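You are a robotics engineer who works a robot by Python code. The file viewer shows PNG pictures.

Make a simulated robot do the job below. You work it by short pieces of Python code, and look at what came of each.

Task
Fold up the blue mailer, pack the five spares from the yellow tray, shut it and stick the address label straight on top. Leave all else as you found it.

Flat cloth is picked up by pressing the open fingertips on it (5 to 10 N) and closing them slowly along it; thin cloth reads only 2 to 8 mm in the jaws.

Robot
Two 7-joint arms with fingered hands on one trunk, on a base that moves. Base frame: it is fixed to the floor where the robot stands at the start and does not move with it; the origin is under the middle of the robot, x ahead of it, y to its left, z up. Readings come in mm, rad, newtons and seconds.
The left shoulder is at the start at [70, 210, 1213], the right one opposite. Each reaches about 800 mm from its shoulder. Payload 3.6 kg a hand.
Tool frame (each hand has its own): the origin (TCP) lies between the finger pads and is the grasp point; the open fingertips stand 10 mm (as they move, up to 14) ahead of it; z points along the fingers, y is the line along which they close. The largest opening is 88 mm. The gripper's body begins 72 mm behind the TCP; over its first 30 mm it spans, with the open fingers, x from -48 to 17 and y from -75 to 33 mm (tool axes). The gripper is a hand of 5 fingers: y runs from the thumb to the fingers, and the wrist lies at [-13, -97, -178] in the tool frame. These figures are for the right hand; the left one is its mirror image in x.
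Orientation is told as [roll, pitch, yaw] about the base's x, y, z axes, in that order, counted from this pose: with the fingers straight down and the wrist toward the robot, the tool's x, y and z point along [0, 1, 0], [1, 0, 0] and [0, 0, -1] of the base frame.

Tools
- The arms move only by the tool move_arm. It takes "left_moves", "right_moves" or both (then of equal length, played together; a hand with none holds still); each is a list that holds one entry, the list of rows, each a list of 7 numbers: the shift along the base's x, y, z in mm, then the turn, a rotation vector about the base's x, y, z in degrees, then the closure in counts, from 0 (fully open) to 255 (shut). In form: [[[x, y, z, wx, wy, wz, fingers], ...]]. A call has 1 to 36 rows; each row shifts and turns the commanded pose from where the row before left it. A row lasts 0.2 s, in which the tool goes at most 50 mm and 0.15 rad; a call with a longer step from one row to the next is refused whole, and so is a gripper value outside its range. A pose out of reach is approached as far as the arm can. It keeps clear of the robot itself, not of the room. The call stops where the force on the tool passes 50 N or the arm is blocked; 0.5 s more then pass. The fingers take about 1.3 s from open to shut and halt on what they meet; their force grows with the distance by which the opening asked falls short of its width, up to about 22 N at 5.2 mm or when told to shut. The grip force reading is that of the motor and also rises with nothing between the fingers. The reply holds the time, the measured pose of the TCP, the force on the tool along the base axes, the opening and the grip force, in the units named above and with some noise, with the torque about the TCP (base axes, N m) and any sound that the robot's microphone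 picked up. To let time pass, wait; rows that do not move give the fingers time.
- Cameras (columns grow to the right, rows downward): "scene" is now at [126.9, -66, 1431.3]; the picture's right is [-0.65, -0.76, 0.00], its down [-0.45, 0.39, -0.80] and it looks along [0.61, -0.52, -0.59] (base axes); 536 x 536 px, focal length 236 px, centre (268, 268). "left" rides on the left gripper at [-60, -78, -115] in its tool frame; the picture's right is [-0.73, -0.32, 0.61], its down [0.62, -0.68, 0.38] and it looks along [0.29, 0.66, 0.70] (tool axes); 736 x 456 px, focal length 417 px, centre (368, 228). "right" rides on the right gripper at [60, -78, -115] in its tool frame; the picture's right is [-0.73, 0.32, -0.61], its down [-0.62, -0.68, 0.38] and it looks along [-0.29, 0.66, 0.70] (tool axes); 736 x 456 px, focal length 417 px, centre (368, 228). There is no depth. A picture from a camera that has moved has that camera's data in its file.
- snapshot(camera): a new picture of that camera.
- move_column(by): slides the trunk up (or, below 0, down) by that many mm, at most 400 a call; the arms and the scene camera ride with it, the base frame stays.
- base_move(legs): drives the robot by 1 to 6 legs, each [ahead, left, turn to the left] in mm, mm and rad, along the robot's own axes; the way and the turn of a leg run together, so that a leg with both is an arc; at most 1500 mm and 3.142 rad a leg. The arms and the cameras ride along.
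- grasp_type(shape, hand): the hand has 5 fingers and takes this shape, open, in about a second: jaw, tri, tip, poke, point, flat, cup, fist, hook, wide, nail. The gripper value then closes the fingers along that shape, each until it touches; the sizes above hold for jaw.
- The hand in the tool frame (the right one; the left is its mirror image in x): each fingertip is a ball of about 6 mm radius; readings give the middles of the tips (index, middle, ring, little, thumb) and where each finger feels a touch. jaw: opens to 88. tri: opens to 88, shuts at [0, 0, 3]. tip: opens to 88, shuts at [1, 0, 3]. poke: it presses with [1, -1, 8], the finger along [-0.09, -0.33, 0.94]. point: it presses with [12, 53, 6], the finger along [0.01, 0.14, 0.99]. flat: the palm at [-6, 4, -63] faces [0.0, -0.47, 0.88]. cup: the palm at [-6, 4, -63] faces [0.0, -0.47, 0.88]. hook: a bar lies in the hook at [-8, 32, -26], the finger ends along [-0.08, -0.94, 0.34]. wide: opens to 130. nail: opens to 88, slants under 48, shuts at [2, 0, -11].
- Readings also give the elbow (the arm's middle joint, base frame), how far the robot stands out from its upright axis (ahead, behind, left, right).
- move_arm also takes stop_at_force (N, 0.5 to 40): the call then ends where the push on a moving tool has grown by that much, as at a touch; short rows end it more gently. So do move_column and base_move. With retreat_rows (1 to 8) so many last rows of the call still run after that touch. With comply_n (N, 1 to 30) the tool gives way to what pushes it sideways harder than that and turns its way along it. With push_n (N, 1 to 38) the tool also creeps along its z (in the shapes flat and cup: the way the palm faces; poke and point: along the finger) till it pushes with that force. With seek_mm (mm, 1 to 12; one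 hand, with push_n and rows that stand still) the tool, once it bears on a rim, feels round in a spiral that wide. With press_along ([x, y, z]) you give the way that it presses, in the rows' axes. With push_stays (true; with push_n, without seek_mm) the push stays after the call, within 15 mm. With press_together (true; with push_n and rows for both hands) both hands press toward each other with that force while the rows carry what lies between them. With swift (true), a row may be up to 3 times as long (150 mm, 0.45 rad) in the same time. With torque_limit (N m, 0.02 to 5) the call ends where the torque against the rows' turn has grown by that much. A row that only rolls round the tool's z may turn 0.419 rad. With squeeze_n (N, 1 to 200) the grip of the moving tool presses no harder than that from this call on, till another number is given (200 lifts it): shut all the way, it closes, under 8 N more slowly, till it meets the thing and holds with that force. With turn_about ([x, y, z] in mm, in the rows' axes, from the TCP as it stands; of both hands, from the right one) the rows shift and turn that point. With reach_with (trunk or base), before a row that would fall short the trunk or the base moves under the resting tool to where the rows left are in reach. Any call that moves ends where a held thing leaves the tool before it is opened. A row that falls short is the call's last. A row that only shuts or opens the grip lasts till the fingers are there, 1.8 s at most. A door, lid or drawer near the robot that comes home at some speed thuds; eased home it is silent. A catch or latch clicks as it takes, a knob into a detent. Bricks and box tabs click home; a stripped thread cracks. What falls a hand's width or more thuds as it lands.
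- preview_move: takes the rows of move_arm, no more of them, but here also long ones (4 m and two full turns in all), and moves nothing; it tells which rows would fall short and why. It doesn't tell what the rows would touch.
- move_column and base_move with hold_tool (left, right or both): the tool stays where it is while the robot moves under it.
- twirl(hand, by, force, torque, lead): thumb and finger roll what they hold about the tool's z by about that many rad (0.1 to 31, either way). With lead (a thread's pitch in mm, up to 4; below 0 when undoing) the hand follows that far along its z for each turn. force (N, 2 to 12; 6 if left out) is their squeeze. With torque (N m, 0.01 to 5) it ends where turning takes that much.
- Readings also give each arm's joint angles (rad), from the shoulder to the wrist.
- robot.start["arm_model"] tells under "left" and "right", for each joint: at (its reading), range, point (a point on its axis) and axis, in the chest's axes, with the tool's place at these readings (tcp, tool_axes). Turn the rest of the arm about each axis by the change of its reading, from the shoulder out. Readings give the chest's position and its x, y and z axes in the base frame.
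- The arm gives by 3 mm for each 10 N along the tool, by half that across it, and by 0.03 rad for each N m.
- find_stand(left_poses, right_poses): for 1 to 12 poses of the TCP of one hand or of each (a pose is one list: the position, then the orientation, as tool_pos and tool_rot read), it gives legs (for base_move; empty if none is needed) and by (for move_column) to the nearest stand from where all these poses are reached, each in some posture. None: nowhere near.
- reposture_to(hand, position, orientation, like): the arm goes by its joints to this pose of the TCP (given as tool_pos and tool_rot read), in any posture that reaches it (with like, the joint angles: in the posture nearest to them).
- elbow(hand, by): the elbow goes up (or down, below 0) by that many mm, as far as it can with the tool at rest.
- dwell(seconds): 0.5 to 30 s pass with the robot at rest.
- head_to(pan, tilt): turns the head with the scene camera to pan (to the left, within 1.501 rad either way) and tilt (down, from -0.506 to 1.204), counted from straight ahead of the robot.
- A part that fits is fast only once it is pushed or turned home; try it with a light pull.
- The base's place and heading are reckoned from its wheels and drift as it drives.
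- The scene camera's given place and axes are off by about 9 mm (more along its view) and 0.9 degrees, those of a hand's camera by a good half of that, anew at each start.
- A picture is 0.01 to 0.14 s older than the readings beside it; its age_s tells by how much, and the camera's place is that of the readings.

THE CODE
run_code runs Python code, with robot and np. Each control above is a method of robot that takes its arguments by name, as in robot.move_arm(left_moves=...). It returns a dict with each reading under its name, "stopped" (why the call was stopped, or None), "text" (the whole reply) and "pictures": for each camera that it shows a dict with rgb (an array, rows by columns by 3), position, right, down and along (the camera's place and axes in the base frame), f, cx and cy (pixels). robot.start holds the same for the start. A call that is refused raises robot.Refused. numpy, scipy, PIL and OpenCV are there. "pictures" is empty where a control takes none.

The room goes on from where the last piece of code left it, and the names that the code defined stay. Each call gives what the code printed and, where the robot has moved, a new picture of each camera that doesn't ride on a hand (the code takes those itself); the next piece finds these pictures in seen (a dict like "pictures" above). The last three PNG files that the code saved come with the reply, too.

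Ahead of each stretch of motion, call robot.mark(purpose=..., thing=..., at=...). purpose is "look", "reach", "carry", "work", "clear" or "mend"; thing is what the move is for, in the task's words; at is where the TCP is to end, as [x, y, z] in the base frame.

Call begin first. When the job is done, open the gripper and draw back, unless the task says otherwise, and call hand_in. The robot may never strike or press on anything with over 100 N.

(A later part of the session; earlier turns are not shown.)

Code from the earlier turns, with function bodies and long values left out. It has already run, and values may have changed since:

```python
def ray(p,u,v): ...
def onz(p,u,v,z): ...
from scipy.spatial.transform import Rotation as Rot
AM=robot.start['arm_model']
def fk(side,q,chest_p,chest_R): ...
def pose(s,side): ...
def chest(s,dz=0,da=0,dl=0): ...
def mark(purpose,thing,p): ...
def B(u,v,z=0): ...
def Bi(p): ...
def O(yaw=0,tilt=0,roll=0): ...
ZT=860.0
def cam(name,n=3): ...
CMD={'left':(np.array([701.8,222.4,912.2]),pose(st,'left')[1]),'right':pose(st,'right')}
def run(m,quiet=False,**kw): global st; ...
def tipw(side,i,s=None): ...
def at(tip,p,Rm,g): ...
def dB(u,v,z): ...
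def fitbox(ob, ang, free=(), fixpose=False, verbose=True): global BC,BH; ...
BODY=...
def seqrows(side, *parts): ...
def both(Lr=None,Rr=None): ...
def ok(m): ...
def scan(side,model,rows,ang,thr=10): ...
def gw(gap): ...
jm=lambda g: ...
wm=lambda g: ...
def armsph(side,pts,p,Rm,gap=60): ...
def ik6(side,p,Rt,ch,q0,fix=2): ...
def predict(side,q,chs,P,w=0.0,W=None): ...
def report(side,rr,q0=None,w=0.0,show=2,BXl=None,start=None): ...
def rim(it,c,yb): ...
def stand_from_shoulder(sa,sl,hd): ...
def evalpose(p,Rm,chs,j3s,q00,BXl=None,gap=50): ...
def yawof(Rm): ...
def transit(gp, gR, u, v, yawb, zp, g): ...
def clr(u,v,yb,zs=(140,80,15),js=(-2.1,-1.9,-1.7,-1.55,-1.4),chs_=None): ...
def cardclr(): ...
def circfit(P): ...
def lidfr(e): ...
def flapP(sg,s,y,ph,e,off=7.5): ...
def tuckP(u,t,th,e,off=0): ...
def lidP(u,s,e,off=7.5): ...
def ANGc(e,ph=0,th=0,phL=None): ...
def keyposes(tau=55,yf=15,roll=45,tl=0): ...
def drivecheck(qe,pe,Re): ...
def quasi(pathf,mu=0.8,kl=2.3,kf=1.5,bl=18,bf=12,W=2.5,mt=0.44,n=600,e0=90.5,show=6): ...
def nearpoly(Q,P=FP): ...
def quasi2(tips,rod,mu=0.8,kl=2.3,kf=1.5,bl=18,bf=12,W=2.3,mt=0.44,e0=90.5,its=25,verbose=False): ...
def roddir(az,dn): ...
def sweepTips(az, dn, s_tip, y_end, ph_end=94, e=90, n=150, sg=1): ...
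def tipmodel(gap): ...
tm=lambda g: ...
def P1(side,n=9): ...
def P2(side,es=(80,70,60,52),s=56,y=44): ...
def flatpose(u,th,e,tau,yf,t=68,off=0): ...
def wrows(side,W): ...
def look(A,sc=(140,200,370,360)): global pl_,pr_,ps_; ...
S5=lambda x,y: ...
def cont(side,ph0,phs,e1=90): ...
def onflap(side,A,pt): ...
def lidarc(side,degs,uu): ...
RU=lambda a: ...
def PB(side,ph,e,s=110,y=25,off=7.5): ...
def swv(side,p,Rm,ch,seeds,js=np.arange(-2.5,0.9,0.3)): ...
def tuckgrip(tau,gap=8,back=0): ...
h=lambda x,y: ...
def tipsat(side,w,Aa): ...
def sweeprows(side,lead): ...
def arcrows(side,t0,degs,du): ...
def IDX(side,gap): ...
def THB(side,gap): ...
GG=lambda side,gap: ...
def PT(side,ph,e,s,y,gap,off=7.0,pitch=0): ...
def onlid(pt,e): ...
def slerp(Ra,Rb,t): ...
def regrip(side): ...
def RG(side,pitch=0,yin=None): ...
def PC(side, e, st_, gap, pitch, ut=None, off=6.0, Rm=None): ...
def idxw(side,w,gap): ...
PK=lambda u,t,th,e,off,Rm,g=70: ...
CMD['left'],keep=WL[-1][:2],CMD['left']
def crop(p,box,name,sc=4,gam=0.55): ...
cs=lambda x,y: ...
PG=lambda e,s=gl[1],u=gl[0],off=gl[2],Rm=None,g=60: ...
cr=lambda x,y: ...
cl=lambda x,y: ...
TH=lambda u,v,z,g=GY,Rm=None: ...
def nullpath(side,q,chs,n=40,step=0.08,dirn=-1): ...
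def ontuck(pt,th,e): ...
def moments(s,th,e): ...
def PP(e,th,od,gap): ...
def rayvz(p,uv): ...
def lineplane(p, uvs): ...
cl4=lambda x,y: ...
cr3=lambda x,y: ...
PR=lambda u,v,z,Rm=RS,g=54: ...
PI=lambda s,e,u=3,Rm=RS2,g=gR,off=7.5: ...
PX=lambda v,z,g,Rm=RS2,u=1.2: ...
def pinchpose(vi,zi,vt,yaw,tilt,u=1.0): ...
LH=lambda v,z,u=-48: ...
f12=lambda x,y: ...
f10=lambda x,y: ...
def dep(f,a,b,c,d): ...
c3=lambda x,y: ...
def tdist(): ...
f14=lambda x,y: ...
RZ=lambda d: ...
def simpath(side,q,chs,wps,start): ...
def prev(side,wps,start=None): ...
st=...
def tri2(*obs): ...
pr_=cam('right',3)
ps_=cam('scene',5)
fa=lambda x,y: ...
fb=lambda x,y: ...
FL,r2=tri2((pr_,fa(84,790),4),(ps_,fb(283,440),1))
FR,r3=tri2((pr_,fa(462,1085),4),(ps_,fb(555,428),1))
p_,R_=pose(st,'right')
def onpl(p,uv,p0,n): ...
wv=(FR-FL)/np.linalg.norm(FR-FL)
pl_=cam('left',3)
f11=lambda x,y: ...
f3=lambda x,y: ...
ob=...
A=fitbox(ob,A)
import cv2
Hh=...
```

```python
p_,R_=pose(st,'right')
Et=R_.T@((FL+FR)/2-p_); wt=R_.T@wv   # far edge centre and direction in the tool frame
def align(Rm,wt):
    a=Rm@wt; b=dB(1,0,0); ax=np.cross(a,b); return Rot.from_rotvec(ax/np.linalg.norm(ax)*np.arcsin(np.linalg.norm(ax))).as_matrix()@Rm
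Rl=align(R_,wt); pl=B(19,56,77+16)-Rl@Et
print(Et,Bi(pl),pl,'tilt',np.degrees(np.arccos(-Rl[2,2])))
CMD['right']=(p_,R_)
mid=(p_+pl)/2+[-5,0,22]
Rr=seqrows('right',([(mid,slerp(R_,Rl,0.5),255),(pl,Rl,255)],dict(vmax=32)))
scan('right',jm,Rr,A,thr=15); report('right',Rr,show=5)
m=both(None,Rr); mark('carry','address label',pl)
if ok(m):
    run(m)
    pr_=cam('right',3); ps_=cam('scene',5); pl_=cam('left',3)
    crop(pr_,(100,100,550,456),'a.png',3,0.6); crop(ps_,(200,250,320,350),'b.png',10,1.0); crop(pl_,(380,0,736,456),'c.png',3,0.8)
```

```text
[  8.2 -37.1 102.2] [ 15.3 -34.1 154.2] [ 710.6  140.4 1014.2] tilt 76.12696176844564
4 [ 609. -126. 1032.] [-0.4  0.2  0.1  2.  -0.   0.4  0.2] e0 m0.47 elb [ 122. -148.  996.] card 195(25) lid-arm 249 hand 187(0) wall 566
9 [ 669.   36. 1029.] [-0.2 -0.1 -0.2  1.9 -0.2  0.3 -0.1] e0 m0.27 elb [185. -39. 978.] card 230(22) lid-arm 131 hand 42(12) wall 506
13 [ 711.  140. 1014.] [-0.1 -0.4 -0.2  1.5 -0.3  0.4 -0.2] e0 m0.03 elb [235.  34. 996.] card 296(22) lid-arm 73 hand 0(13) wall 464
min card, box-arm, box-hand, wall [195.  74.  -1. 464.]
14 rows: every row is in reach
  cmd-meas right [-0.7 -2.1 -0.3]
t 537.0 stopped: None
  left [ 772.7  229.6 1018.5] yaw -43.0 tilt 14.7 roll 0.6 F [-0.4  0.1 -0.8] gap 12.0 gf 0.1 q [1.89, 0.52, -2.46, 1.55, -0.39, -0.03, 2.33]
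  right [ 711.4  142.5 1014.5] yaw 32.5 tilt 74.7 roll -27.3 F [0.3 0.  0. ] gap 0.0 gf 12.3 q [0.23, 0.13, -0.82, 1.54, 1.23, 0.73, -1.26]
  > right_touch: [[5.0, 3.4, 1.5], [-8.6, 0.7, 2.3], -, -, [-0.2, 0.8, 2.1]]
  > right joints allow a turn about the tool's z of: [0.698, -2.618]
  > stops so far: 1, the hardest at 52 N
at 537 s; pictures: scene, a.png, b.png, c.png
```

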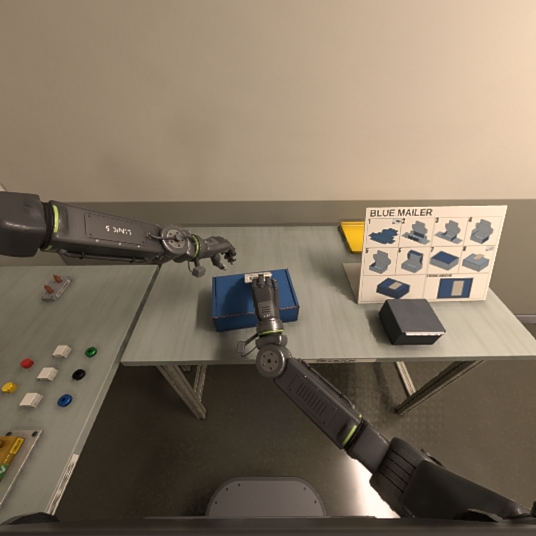

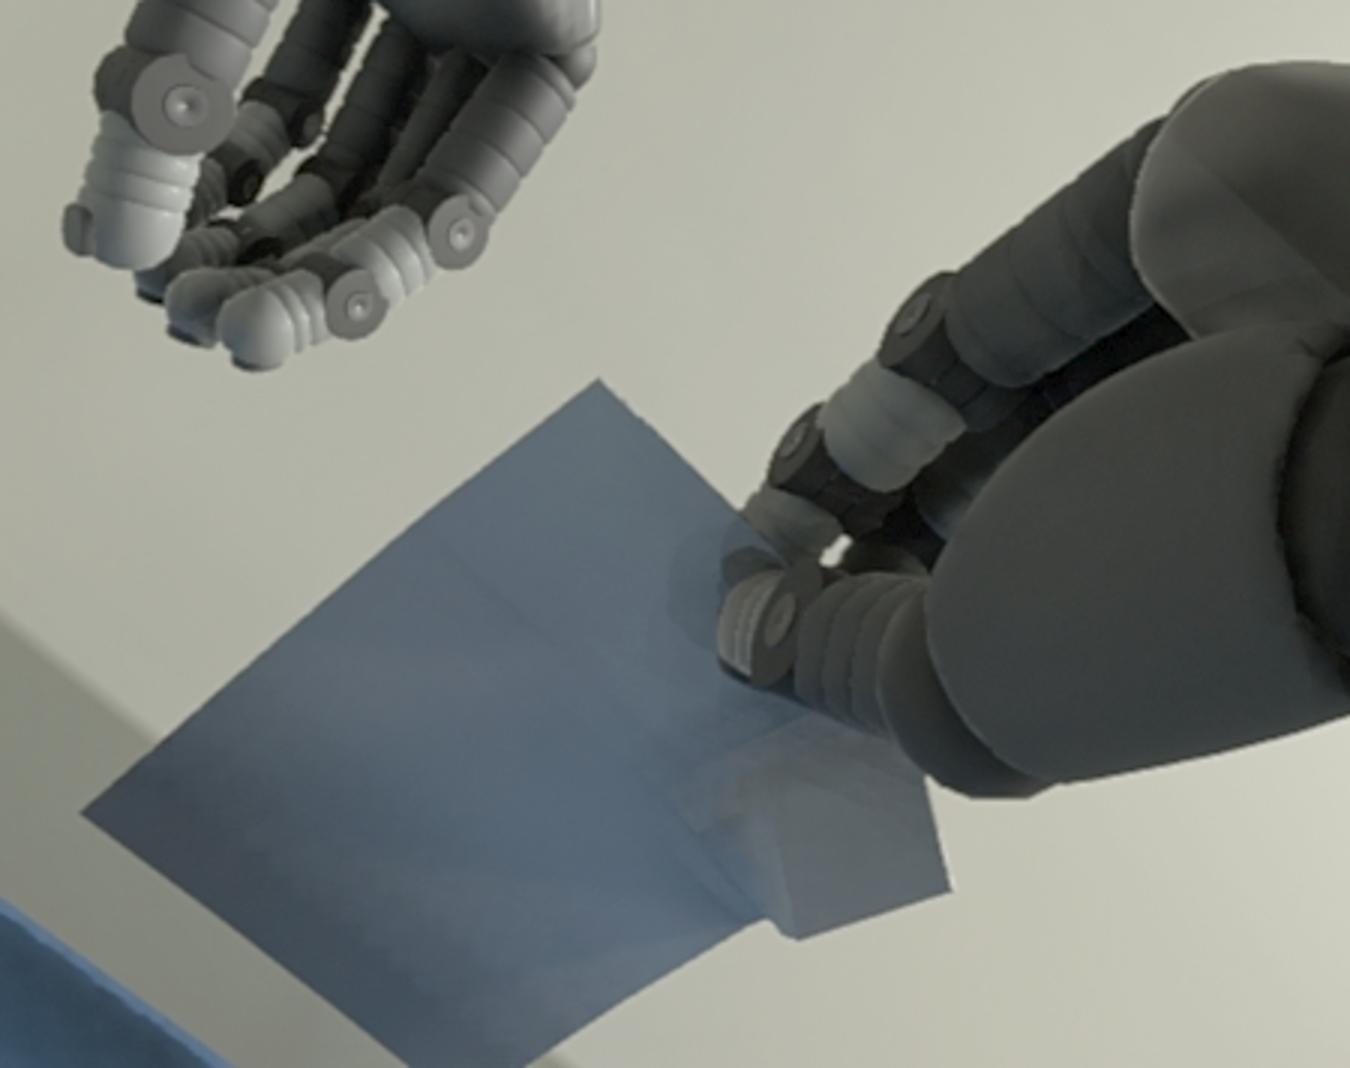

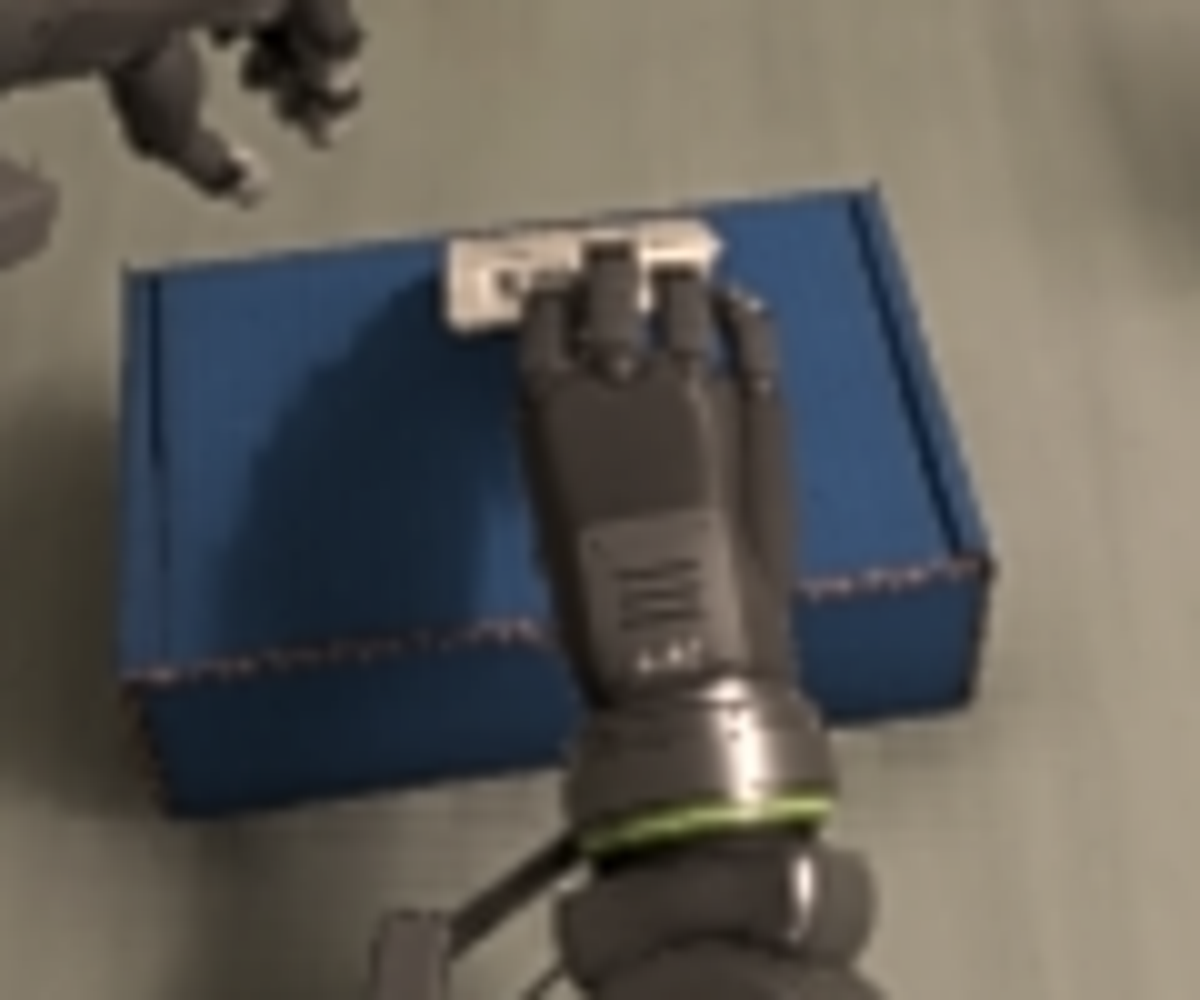

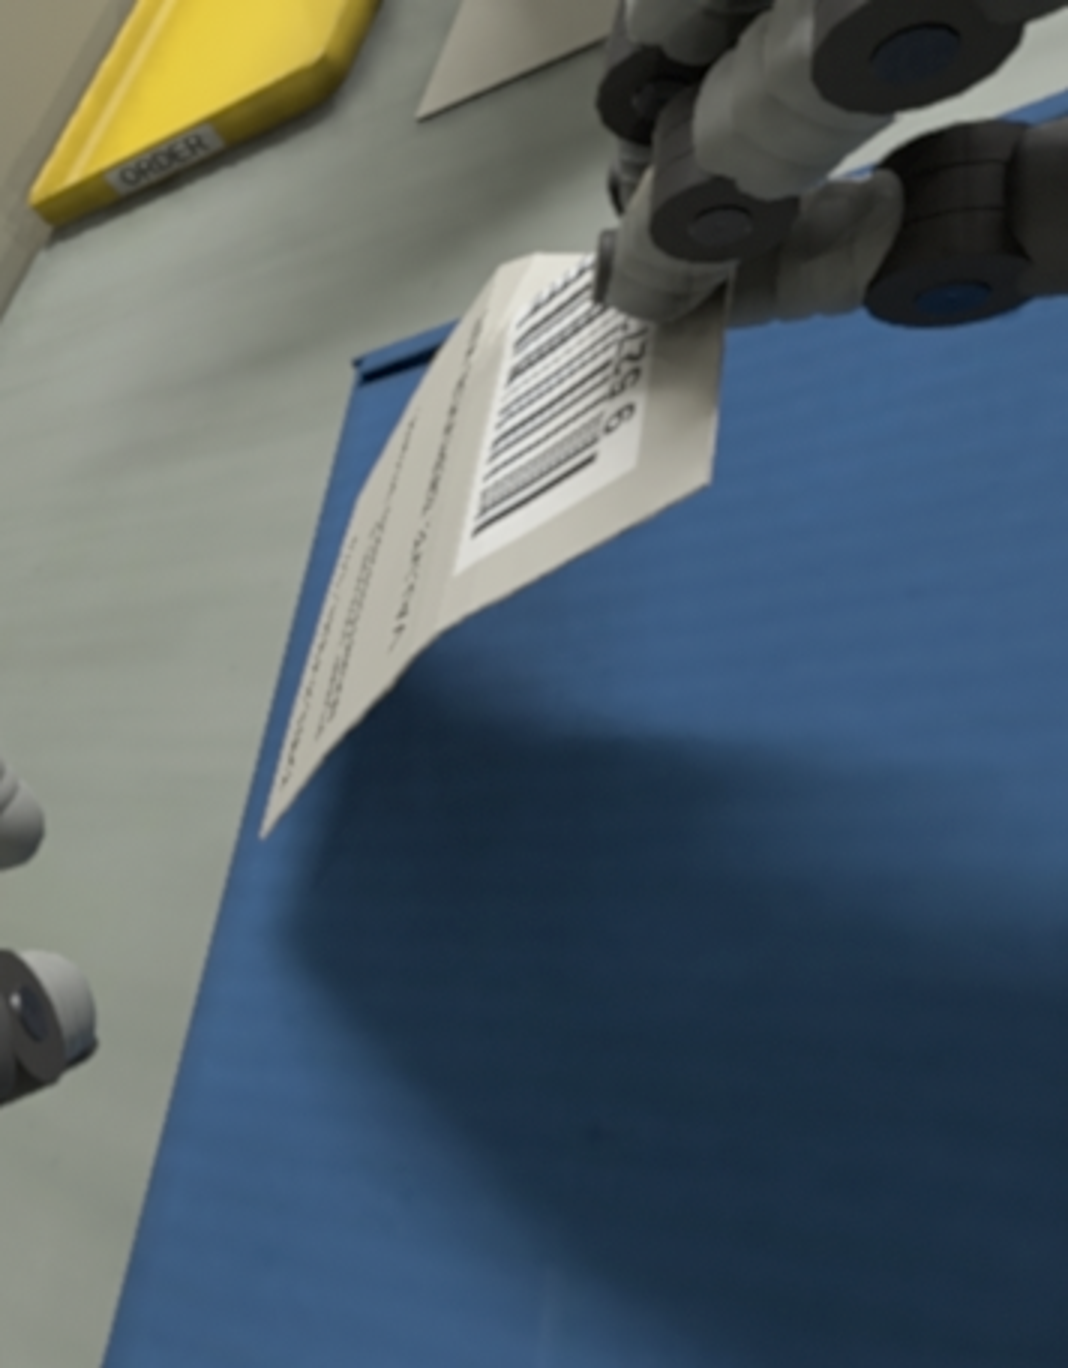

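```python
crop(pl_,(450,100,560,290),'c.png',7,0.9)
NL,r1=tri2((pr_,fa(599,378),1),(pl_,f3(711,485),1))
FL,r2=tri2((pr_,fa(80,813),1),(pl_,f3(261,841),1))
FR,r3=tri2((pr_,fa(461,1108),1),(pl_,f3(358,497),1))
KL,r4=tri2((pr_,fa(415,522),1),(pl_,f3(440,635),1))
for x,r in ((NL,r1),(KL,r4),(FL,r2),(FR,r3)): print(Bi(x),r)
print(np.linalg.norm(FR-FL),np.linalg.norm(NL-KL),np.linalg.norm(KL-FL), Bi(pose(st,'right')[0]))
d=Bi(FR)-Bi(FL); print('far edge yaw',np.degrees(np.arctan2(d[1],d[0])),'roll',np.degrees(np.arctan2(d[2],d[0])))
d=Bi(FL)-Bi(NL); print('left edge yaw',np.degrees(np.arctan2(-d[0],d[1])))
```

```text
[-21.6 -35.4 155. ] [0.4, 0.4]
[-20.2  -0.9 138.9] [0.4, 0.4]
[-18.2  57.1  90.3] [0.1, 0.1]
[57.8 54.3 90.2] [0.5, 0.5]
76.0407565217227 38.11593397003104 75.73026100347491 [ 13.3 -33.1 154.5]
far edge yaw -2.1294084727929095 roll -0.08040241727094782
left edge yaw -2.130558104587243
at 537 s; pictures: c.png
```

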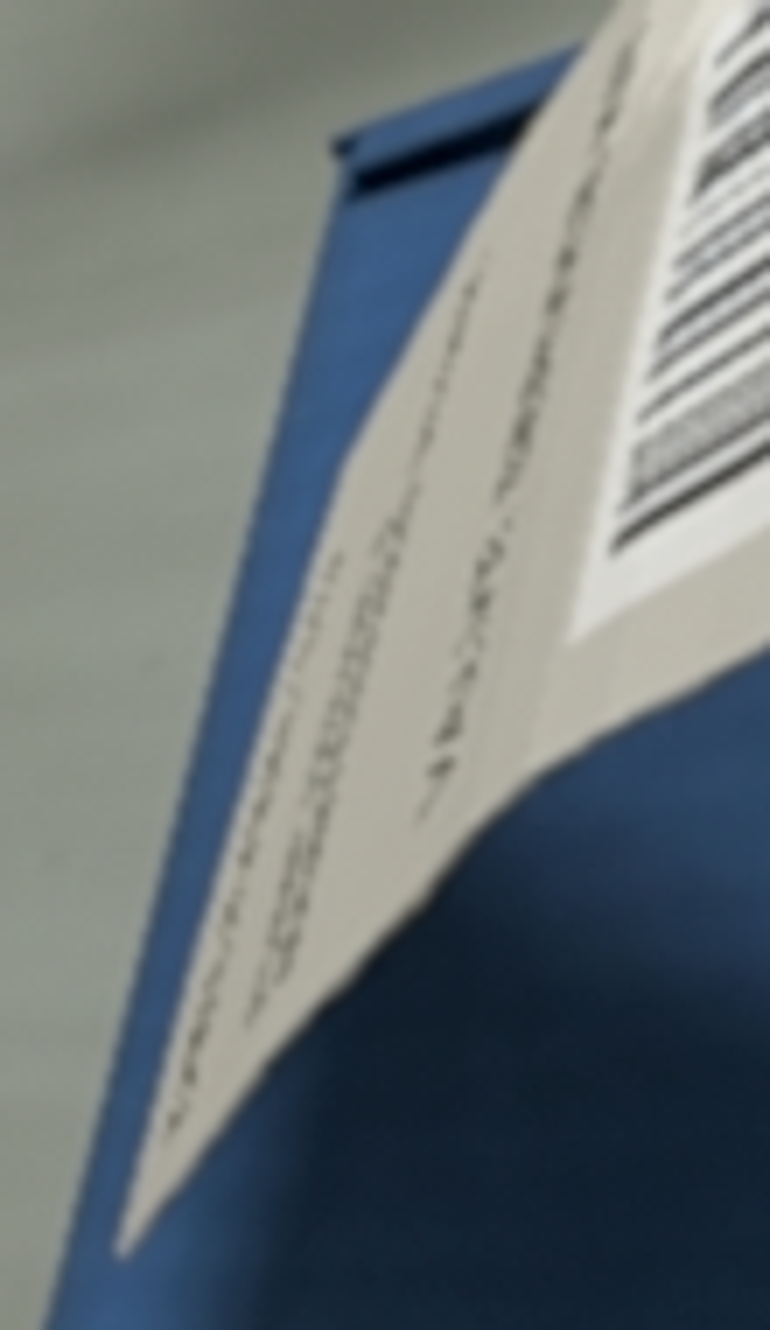

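```python
ip,r=tri2((pr_,fa(780,620),1),(pl_,f3(952,297),1)); p_,R_=pose(st,'right'); print('thumb IP cap (tool)',R_.T@(ip-p_),r)
E0=(FL+FR)/2; Et=R_.T@(E0-p_); wt=R_.T@((FR-FL)/np.linalg.norm(FR-FL))
Rl=align(R_,wt); VF=56.3; UC=19.5
pa=B(UC,VF,77.5)-Rl@Et; print('touch TCP',Bi(pa))
Uax=dB(1,0,0)
def layp(h,dt):
    s1=np.radians(25+dt); hz=h-34*np.sin(s1)-1.2; dv=np.sqrt(75.7**2-(hz-77)**2)
    return (B(Bi(pa)[0],VF-dv-34*np.cos(s1),h),Rot.from_rotvec(-Uax*np.radians(dt)).as_matrix()@Rl,255)
W=[layp(h,dt) for h,dt in [(132,0.5),(120,1),(110,1.5),(102.5,2)]]
print('check',Bi(layp(Bi(pa)[2],0)[0])); print([np.round(Bi(w[0]),1) for w in W], np.degrees(np.arccos(-W[-1][1][2,2])))
CMD['right']=(p_,R_)
Rr=seqrows('right',([(pa+dB(0,0,5),Rl,255)],dict(n=2,ease=False)),([(pa,Rl,255)]+W,dict(n=10)))
scan('right',jm,Rr,A,thr=8); print(Bi(W[-1][0]+W[-1][1]@(R_.T@(ip-p_))))
m=both(None,Rr); ok(m)
```

```text
thumb IP cap (tool) [  8.  -13.8 -15.4] [0.5, 0.5]
touch TCP [ 16.2 -32.7 141.8]
check [ 16.2 -32.  141.8]
[array([ 16.2, -39.2, 132. ]), array([ 16.2, -45. , 120. ]), array([ 16.2, -48. , 110. ]), array([ 16.2, -49.2, 102.5])] 74.41070485107609
r 10 [ 16. -49. 105.] [(7, 'thIP', 'front')]
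r 11 [ 16. -49. 102.] [(5, 'thIP', 'front')]
[  9.3 -67.7  92.4]
12 rows: every row is in reach
at 537 s; pictures: scene
```

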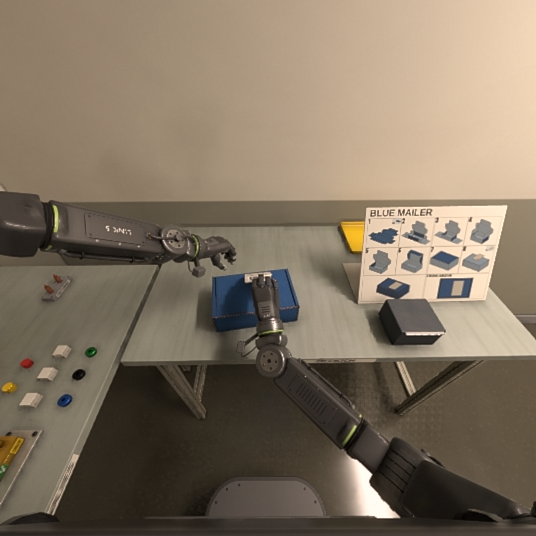

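```python
mark('carry','address label',W[-1][0])
run(m)
pr_=cam('right',3); ps_=cam('scene',5); pl_=cam('left',3)
crop(pr_,(100,100,550,456),'a.png',3,0.6); crop(ps_,(200,250,320,350),'b.png',10,1.0); crop(pl_,(380,0,736,456),'c.png',3,0.8)
```

```text
cmd-meas right [-0.1  1.4 -0.7]
t 539.7 stopped: None
  left [ 772.7  229.6 1018.6] yaw -43.0 tilt 14.7 roll 0.6 F [ 0.1 -0.4 -0.2] gap 12.0 gf 0.0 q [1.89, 0.52, -2.46, 1.55, -0.39, -0.03, 2.33]
  right [696.  135.8 963.2] yaw 32.2 tilt 72.7 roll -24.8 F [0.3 0.3 0.5] gap 0.0 gf 12.0 q [0.21, 0.18, -0.88, 1.44, 1.16, 0.79, -1.1]
  > right_touch: [[4.0, 2.5, 1.0], [-8.9, 1.3, 2.3], [-19.4, -2.8, -1.8], -, [-0.5, 1.4, 1.6]]
  > right joints allow a turn about the tool's z of: [0.873, -2.793]
  > stops so far: 1, the hardest at 52 N
at 540 s; pictures: scene, a.png, b.png, c.png
```

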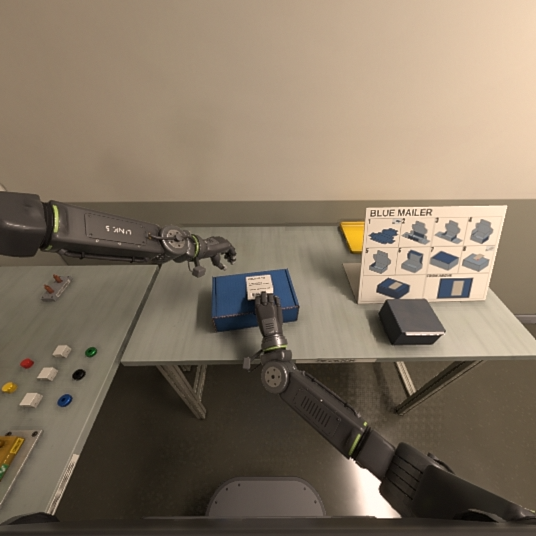

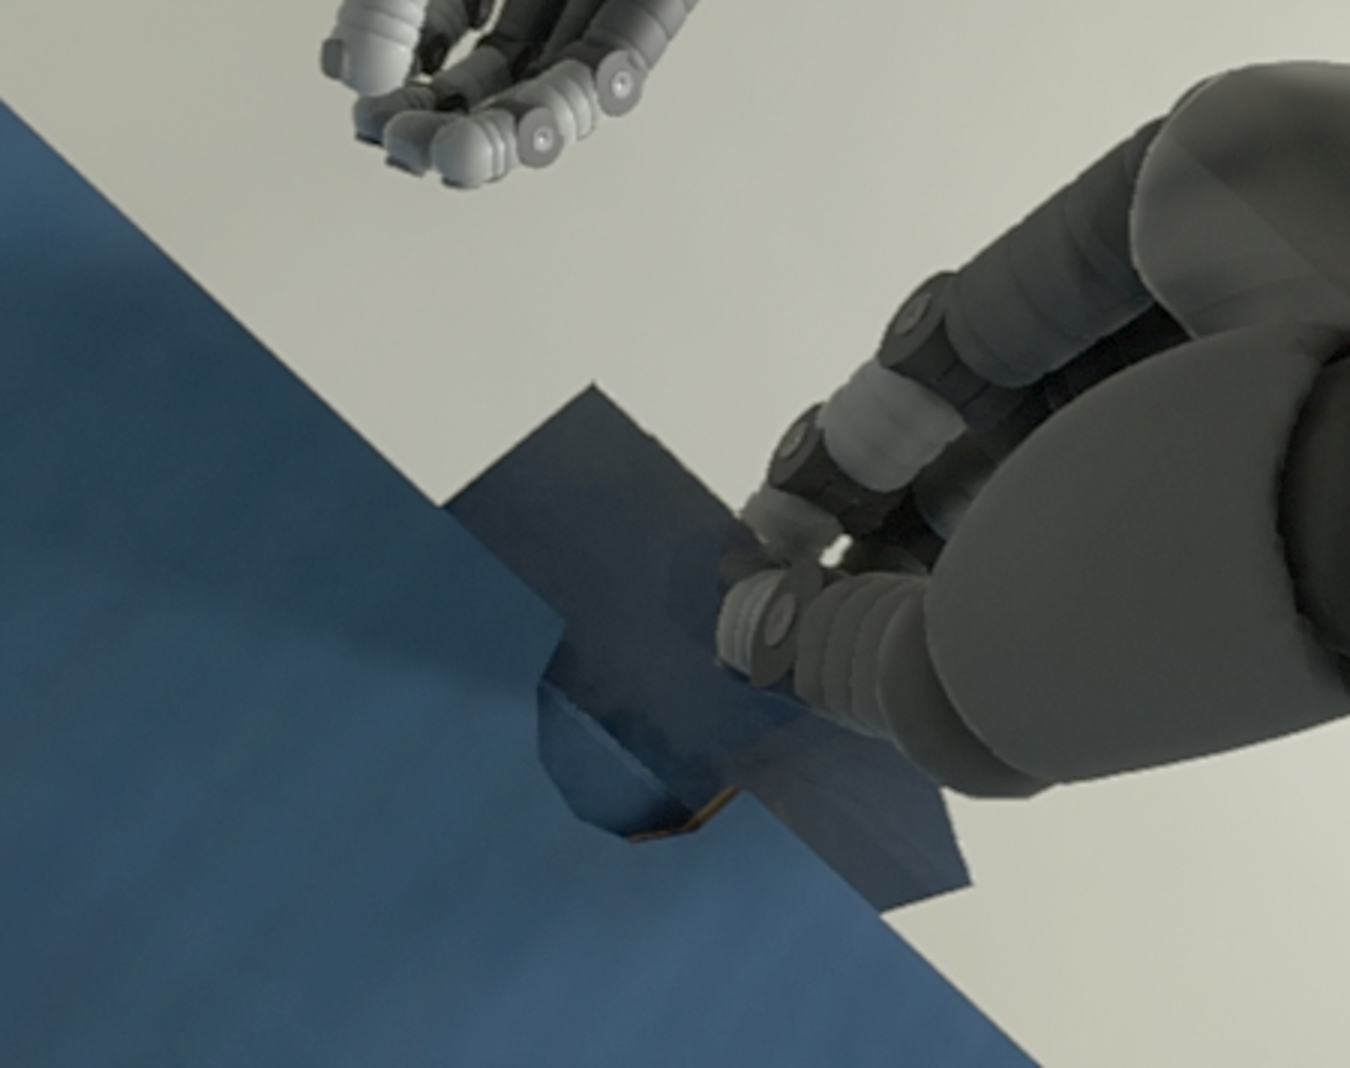

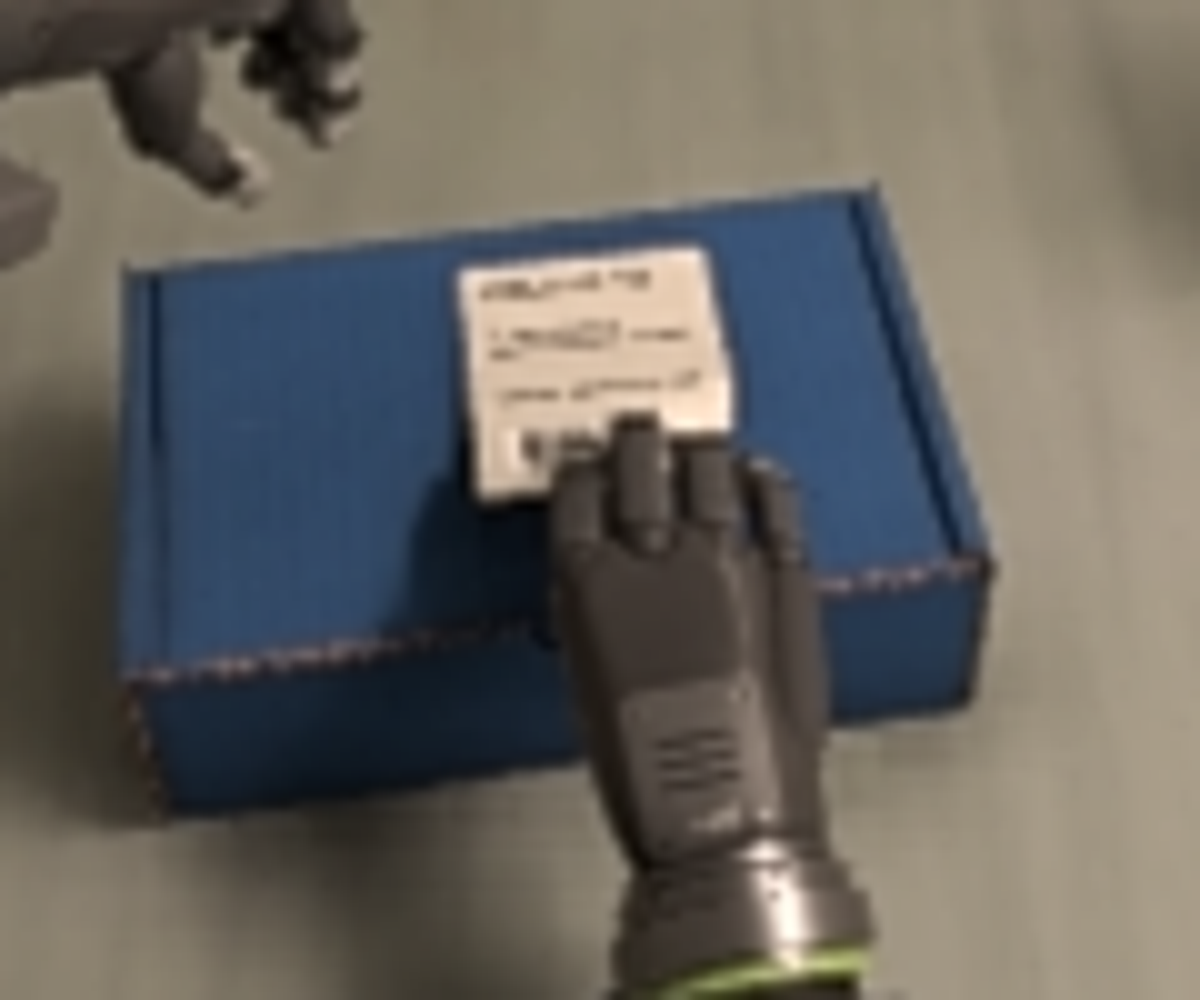

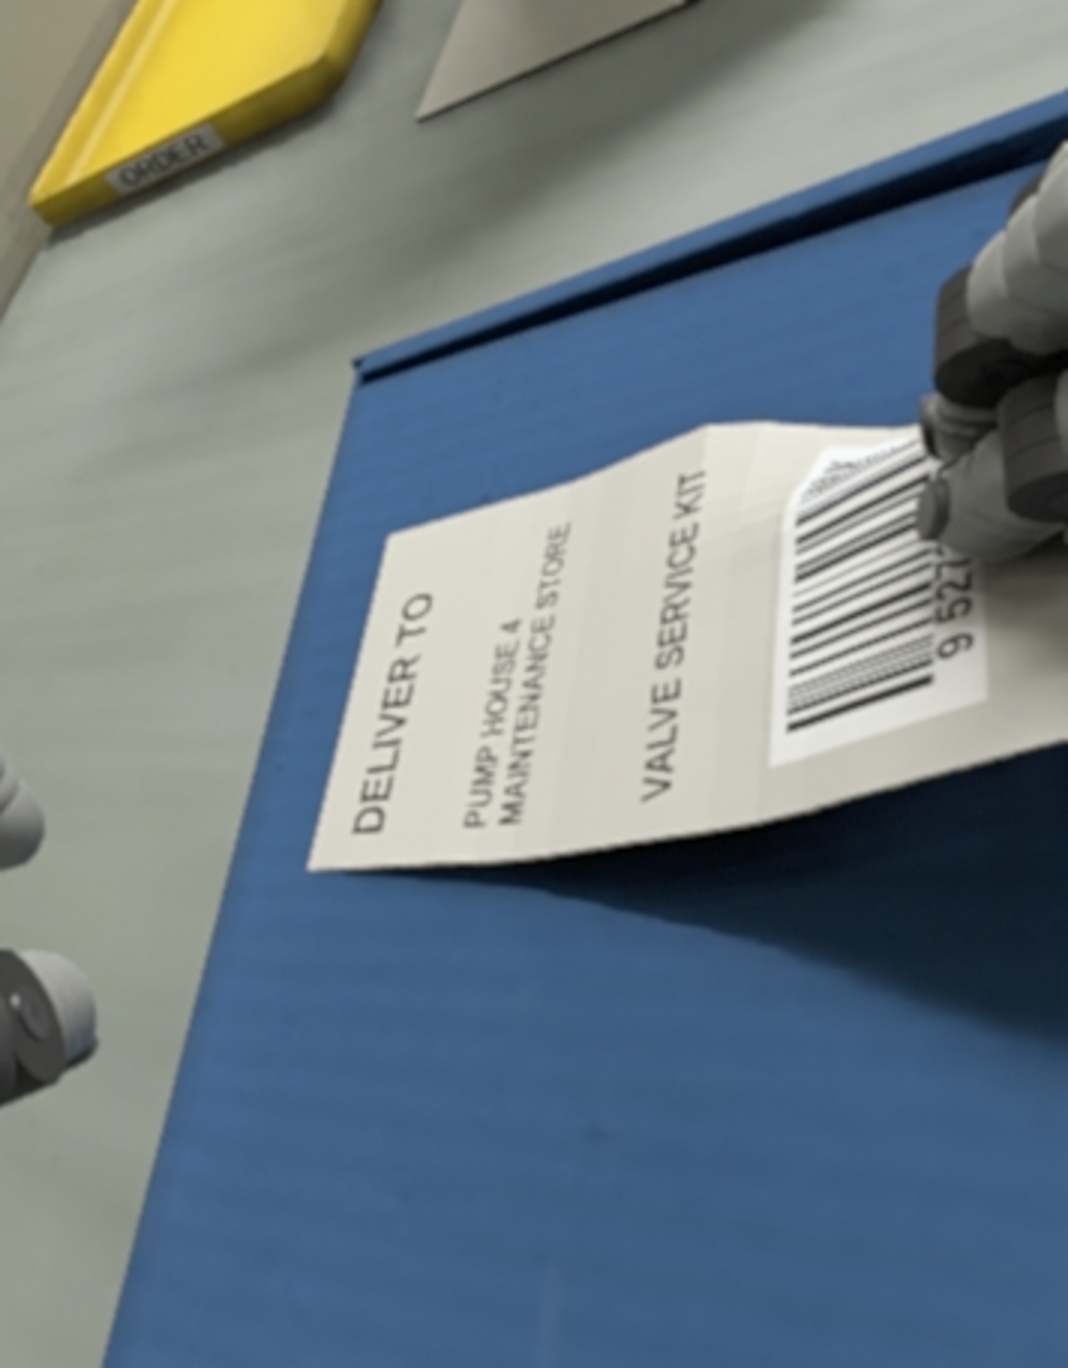

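```python
a_=Bi(onz(pl_,*f3(307,871),ZT+76.8)); b_=Bi(onz(pl_,*f3(388,534),ZT+76.8)); print(a_,b_,'yaw',np.degrees(np.arctan2(*(b_-a_)[[1,0]])),np.linalg.norm(b_-a_))
c_=Bi(onz(pl_,*f3(357,392),ZT+77.3)); d_=Bi(onz(pl_,*f3(102,1368),ZT+77.3)); print(c_,d_,np.degrees(np.arctan2(*(c_-d_)[[1,0]])))
e_=Bi(onz(pl_,*f3(575,481),ZT+76)); print('right edge',e_,np.degrees(np.arctan2(-(b_-e_)[0],(b_-e_)[1])))
fs=lambda x,y:(200+x/10,250+y/10)
print('NL',Bi(tri2((pr_,fa(594,382),4),(ps_,fs(480,502),1))[0]))
print(st['left_fingertips'])
```

```text
[-17.1  56.6  76.8] [59.6 55.5 76.8] yaw -0.8619446990020136 76.75039481697642
[106.2  72.   77.3] [-103.5   73.2   77.3] -0.33691020303192265
right edge [62.  18.6 76. ] 3.740356567104437
NL [-19.8 -53.2 101.6]
[[-5.1, 11.4, 2.9], [9.5, 12.3, 3.2], [22.5, 11.8, -0.2], [36.7, 13.2, -9.8], [-0.3, -13.3, 2.1]]
at 540 s; pictures: none, as the robot has not moved
```

```python
RT_=O(-48,-7); gT=28
FM=lambda g:np.array([2.2,g/2+6,3.1])   # between index and middle tips of the left hand
LZ=lambda v:77.3-(76-v)*0.033
LT=lambda u,v,dz=0,Rm=RT_:at(FM(gT),B(u,v,LZ(v)+6.5+dz),Rm,gw(gT))
CMD['left']=pose(st,'left')
Lr=seqrows('left',([LT(12,40,32),LT(21,38,9)],dict(vmax=30)))
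scan('left',wm,Lr,A,thr=10); q,_=report('left',Lr,show=3)
chs=chest(st)
pr0,Rr0=pose(st,'right'); XR,rR=armsph('right',fk('right',st['right_joint angles'],*chs)[2],pr0,Rr0,0)
w=LT(21,38,0); XL,rL=armsph('left',fk('left',q,*chs)[2],w[0],w[1],gT)
D=np.linalg.norm(XL[:,None]-XR[None],axis=2)-rL[:,None]-rR[None]; print('hand-hand',D.min(),np.unravel_index(D.argmin(),D.shape))
for uv in [(21,-45),(46,-45),(46,45),(-4,45),(-4,-45)]:
    w=LT(*uv); o=predict('left',q,chs,[w]*3)[-1]; print(uv,np.round(o[0],2),round(o[2],1))
ok(both(Lr,None))
```

```text
2 [768. 174. 990.] [ 2.   0.1 -2.6  1.3 -0.4  0.2  2.8] e73 m0.00 elb [ 516.  347. 1374.] card 317(15) lid-arm 123 hand 22(0) wall 361
4 [766. 156. 957.] [ 1.8  0.  -2.6  1.2 -0.6  0.3  3. ] e42 m0.00 elb [ 526.  331. 1336.] card 296(29) lid-arm 86 hand 3(12) wall 359
min card, box-arm, box-hand, wall [296.  86.   3. 359.]
hand-hand 42.029952728863634 (np.int64(26), np.int64(13))
(21, -45) [ 2.1 -0.1 -2.6  1.7 -0.2 -0.1  2.9] 138.5
(46, -45) [ 2.  -0.2 -2.6  1.6 -0.2 -0.   2.9] 135.6
(46, 45) [ 1.8 -0.  -2.6  1.1 -0.6  0.3  3. ] 26.8
(-4, 45) [ 1.8  0.1 -2.6  1.2 -0.7  0.3  3. ] 23.4
(-4, -45) [ 2.1 -0.  -2.6  1.7 -0.2 -0.1  2.8] 142.5
5 rows: every row is in reach
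at 540 s; pictures: scene
```

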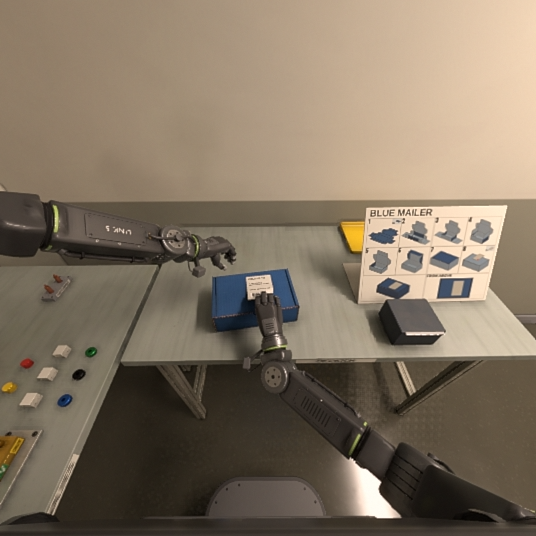

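```python
q0=np.array(st['left_joint angles']); print(AM['left']['range'])
for Rm,nm in [(O(-48,-7),'-48/-7'),(O(-40,-4),'-40/-4'),(O(-55,0),'-55/0')]:
  for uv in [(21,38),(21,-45),(46,-45),(46,45),(-4,45),(-4,-45)]:
    w=LT(*uv,Rm=Rm); out=[]
    for j3 in [-2.5,-2.3,-2.1,-1.9]:
        qq=q0.copy(); qq[2]=j3; q,e,mg,pts=ik6('left',w[0],w[1],chs,qq); out.append('%.2f/%.2f'%(e,mg))
        if j3==-2.3: keep=(np.round(q,1),np.round(pts[3]))
    print(nm,uv,out,*keep)
```

```text
[[-1.15192, 2.96706], [-0.40143, 2.56563], [-2.56563, 2.56563], [0.03491, 2.51327], [-2.86234, 2.86234], [-1.41372, 1.41372], [-3.00197, 3.00197]]
-48/-7 (21, 38) ['0.26/0.00', '0.38/0.00', '0.43/0.00', '0.42/0.00'] [ 1.7  0.2 -2.3  1.2 -1.3  0.5  3. ] [ 529.  375. 1290.]
-48/-7 (21, -45) ['0.00/0.07', '0.00/0.27', '0.00/0.47', '0.00/0.64'] [ 1.7  0.3 -2.3  1.6  1.2 -0.5  0.9] [ 522.  404. 1311.]
-48/-7 (46, -45) ['0.00/0.07', '0.00/0.27', '0.00/0.47', '0.00/0.63'] [ 1.7  0.2 -2.3  1.5  1.3 -0.5  0.9] [ 527.  380. 1311.]
-48/-7 (46, 45) ['0.19/0.00', '0.32/0.00', '0.37/0.00', '0.38/0.00'] [ 1.6  0.1 -2.3  1.1 -1.2  0.5  3. ] [ 531.  349. 1282.]
-48/-7 (-4, 45) ['0.18/0.00', '0.32/0.00', '0.37/0.00', '0.37/0.00'] [ 1.7  0.2 -2.3  1.2 -1.3  0.5  3. ] [ 526.  393. 1291.]
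-48/-7 (-4, -45) ['0.00/0.07', '0.00/0.27', '0.00/0.47', '0.00/0.65'] [ 1.7  0.4 -2.3  1.7  1.2 -0.5  0.9] [ 516.  428. 1311.]
-40/-4 (21, 38) ['0.00/0.07', '0.00/0.27', '0.00/0.47', '0.00/0.67'] [ 1.7  0.2 -2.3  1.3  1.5 -0.4  0.7] [ 528.  382. 1293.]
-40/-4 (21, -45) ['0.00/0.07', '0.00/0.27', '0.00/0.47', '0.00/0.59'] [ 1.7  0.3 -2.3  1.7  1.  -0.6  1.3] [ 522.  405. 1310.]
-40/-4 (46, -45) ['0.00/0.07', '0.00/0.27', '0.00/0.47', '0.00/0.58'] [ 1.7  0.2 -2.3  1.6  1.  -0.6  1.3] [ 527.  381. 1310.]
-40/-4 (46, 45) ['0.00/0.07', '0.00/0.27', '0.00/0.47', '0.00/0.65'] [ 1.7  0.1 -2.3  1.2  1.6 -0.5  0.7] [ 531.  356. 1287.]
-40/-4 (-4, 45) ['0.00/0.07', '0.00/0.27', '0.00/0.47', '0.00/0.67'] [ 1.7  0.3 -2.3  1.3  1.5 -0.4  0.7] [ 524.  401. 1294.]
-40/-4 (-4, -45) ['0.00/0.07', '0.00/0.27', '0.00/0.47', '0.00/0.60'] [ 1.7  0.4 -2.3  1.7  0.9 -0.6  1.3] [ 516.  429. 1309.]
-55/0 (21, 38) ['0.00/0.07', '0.19/0.00', '0.26/0.00', '0.27/0.00'] [ 1.7  0.3 -2.3  1.2 -1.2  0.3  3. ] [ 526.  397. 1285.]
-55/0 (21, -45) ['0.00/0.07', '0.00/0.27', '0.00/0.47', '0.00/0.67'] [ 1.7  0.4 -2.3  1.6  1.  -0.4  1. ] [ 517.  427. 1302.]
-55/0 (46, -45) ['0.00/0.07', '0.00/0.27', '0.00/0.47', '0.00/0.67'] [ 1.7  0.3 -2.3  1.6  1.  -0.4  1. ] [ 523.  403. 1302.]
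-55/0 (46, 45) ['0.00/0.07', '0.12/0.00', '0.21/0.00', '0.23/0.00'] [ 1.6  0.2 -2.3  1.1 -1.1  0.3  3. ] [ 529.  372. 1279.]
-55/0 (-4, 45) ['0.00/0.07', '0.08/0.00', '0.17/0.00', '0.19/0.00'] [ 1.7  0.3 -2.3  1.2 -1.2  0.3  3. ] [ 522.  415. 1286.]
-55/0 (-4, -45) ['0.00/0.07', '0.00/0.27', '0.00/0.47', '0.00/0.67'] [ 1.7  0.4 -2.3  1.7  1.  -0.4  0.9] [ 510.  450. 1301.]
at 540 s; pictures: none, as the robot has not moved
```

```python
def LTH(u,v,dz,Rm,g=6): return at(THB('left',g),B(u,v,LZ(v)+6.5+dz),Rm,gw(g))
for yaw,tilt in [(-50,15),(-50,25),(-50,32),(-42,25),(-42,32),(-58,25),(-58,32)]:
    out=[]
    for uv in [(21,38),(21,-45),(46,-45),(46,45),(-4,45),(-4,-45)]:
        w=LTH(*uv,0,O(yaw,tilt)); q,e,mg,pts=ik6('left',w[0],w[1],chs,[1.7,0.3,-2.35,1.4,0,-0.3,1.9]); out.append(np.round(q[4:],1).tolist()+([] if e<0.01 else ['X']))
    print(yaw,tilt,out)
```

```text
-50 15 [[0.1, -0.1, 1.9], [0.0, -0.4, 1.9], [0.1, -0.4, 2.0], [0.2, -0.1, 1.8], [-0.1, -0.1, 2.0], [-0.0, -0.4, 1.9]]
-50 25 [[-0.7, -0.3, 2.6], [-0.4, -0.6, 2.2], [-0.3, -0.6, 2.2], [-0.7, -0.3, 2.6], [-0.8, -0.3, 2.7], [-0.5, -0.5, 2.2]]
-50 32 [[-0.9, -0.5, 2.7], [-0.6, -0.7, 2.4], [-0.6, -0.7, 2.4], [-0.8, -0.4, 2.8], [-1.0, -0.4, 2.8], [-0.7, -0.6, 2.4]]
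-42 25 [[-0.3, -0.4, 2.3], [-0.2, -0.7, 2.2], [-0.2, -0.7, 2.2], [-0.3, -0.4, 2.3], [-0.4, -0.4, 2.4], [-0.3, -0.7, 2.2]]
-42 32 [[-0.5, -0.6, 2.5], [-0.4, -0.8, 2.3], [-0.4, -0.8, 2.3], [-0.5, -0.5, 2.5], [-0.6, -0.5, 2.5], [-0.5, -0.8, 2.3]]
-58 25 [[-1.4, -0.2, 3.0, 'X'], [-0.7, -0.4, 2.4], [-0.6, -0.4, 2.4], [-1.4, -0.2, 3.0, 'X'], [-1.6, -0.3, 3.0, 'X'], [-0.7, -0.4, 2.4]]
-58 32 [[-1.4, -0.4, 3.0, 'X'], [-0.9, -0.5, 2.6], [-0.8, -0.5, 2.6], [-1.4, -0.4, 3.0, 'X'], [-1.5, -0.4, 3.0, 'X'], [-1.0, -0.5, 2.6]]
at 540 s; pictures: none, as the robot has not moved
```

```python
for yaw,tilt,u in [(-44,22,-5),(-44,22,15),(-42,28,-5),(-48,15,-5),(-48,15,18),(-46,18,5)]:
    w=LTH(u,42,0,O(yaw,tilt)); q,e,mg,pts=ik6('left',w[0],w[1],chs,[1.7,0.3,-2.35,1.4,0,-0.3,1.9])
    XL,rL=armsph('left',pts,w[0],w[1],6); D=np.linalg.norm(XL[:,None]-XR[None],axis=2)-rL[:,None]-rR[None]; i,j=np.unravel_index(D.argmin(),D.shape)
    print(yaw,tilt,u,'gap %.0f'%D.min(),np.round(Bi(XL[i])),rL[i],np.round(Bi(XR[j])),rR[j],np.round(q,1))
print(BODY)
```

```text
-44 22 -5 gap 26 [-37. -77. 166.] 19 [  8. -78. 138.] 8 [ 1.6  0.4 -2.4  1.4 -0.3 -0.3  2.3]
-44 22 15 gap 11 [-17. -77. 166.] 19 [  8. -78. 138.] 8 [ 1.6  0.3 -2.4  1.4 -0.3 -0.3  2.3]
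-42 28 -5 gap 22 [-38. -84. 154.] 19 [  8. -78. 138.] 8 [ 1.6  0.4 -2.4  1.4 -0.5 -0.5  2.4]
-48 15 -5 gap 35 [-37. -67. 179.] 19 [  8. -78. 138.] 8 [ 1.6  0.3 -2.4  1.3  0.  -0.1  1.9]
-48 15 18 gap 21 [-14. -67. 179.] 19 [  8. -78. 138.] 8 [ 1.6  0.3 -2.4  1.3  0.1 -0.2  1.9]
-46 18 5 gap 23 [-26. -71. 173.] 19 [  8. -78. 138.] 8 [ 1.6  0.3 -2.4  1.3 -0.1 -0.2  2.1]
[('mcp1', (8, 22, -75), 12), ('mcp2', (-8, 22, -76), 12), ('mcp3', (-24, 20, -78), 12), ('mcp4', (-36, 16, -80), 12), ('palm', (-13, -10, -95), 26), ('palm2', (-13, -30, -105), 30), ('flange', (-13, -55, -123), 37), ('wrist', (-13, -97, -178), 52), ('cam', (60, -78, -115), 19), ('mount', (32, -80, -135), 12)]
at 540 s; pictures: none, as the robot has not moved
```

```python
RK=O(-44,22); CMD['left']=pose(st,'left')
w0=LTH(-3,42,9,RK)
Lr=seqrows('left',([LTH(-14,42,36,RK),w0],dict(vmax=28)))
scan('left',wm,Lr,A,thr=8)
mark('reach','address label',w0[0])
run(both(Lr,None),quiet=True)
print(Bi(tipw('left',4)))
Lr=seqrows('left',([LTH(-3,42,-6,RK)],dict(n=5,ease=False)))
mark('work','address label',LTH(-3,42,0,RK)[0])
run(both(Lr,None),stop_at_force=5)
print(Bi(tipw('left',4)),st['left_fingertips'])
pr_=cam('right',3); ps_=cam('scene',5); pl_=cam('left',3)
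crop(ps_,(200,250,320,350),'b.png',10,1.0); crop(pl_,(250,0,736,456),'c.png',3,0.8)
```

```text
[-3.2 44.2 93.7]
  cmd-meas left [-0.8 -2.5 -8. ]
t 543.0 stopped: stopped in row 5 (left hand): the force on the tool changed by as much as was asked; the commanded pose now lies on the row's line, as far along as the tool got
  left [790.5 168.2 950.7] yaw -35.4 tilt 22.1 roll 0.1 F [ 0.2 -0.6  2.3] gap 5.0 gf 0.0 q [1.59, 0.4, -2.29, 1.42, -0.26, -0.32, 2.18]
  right [695.7 136.1 963.4] yaw 32.4 tilt 72.7 roll -24.8 F [-1.1  0.7  0.6] gap 0.0 gf 12.2 q [0.21, 0.18, -0.88, 1.45, 1.16, 0.79, -1.11]
  > left_touch: [-, -, -, -, [-2.7, -11.8, 9.9]]
  > right_touch: [[6.3, 2.8, 3.2], [-8.7, 1.2, 3.8], [-19.6, -4.3, -2.2], -, [-0.5, 0.7, 2.9]]
  > left joints allow a turn about the tool's z of: [1.396, -2.618]
  > stops so far: 1, the hardest at 52 N
  > stopped in row 5 (left hand): the force on the tool changed by as much as was asked; the commanded pose now lies on the row's line, as far along as the tool got
[-5.5 43.4 85.6] [[-4.8, 7.3, 2.3], [8.4, 8.9, 2.4], [22.8, 9.9, -0.2], [36.3, 11.2, -9.6], [0.0, -9.3, 1.7]]
at 543 s; pictures: scene, b.png, c.png
```

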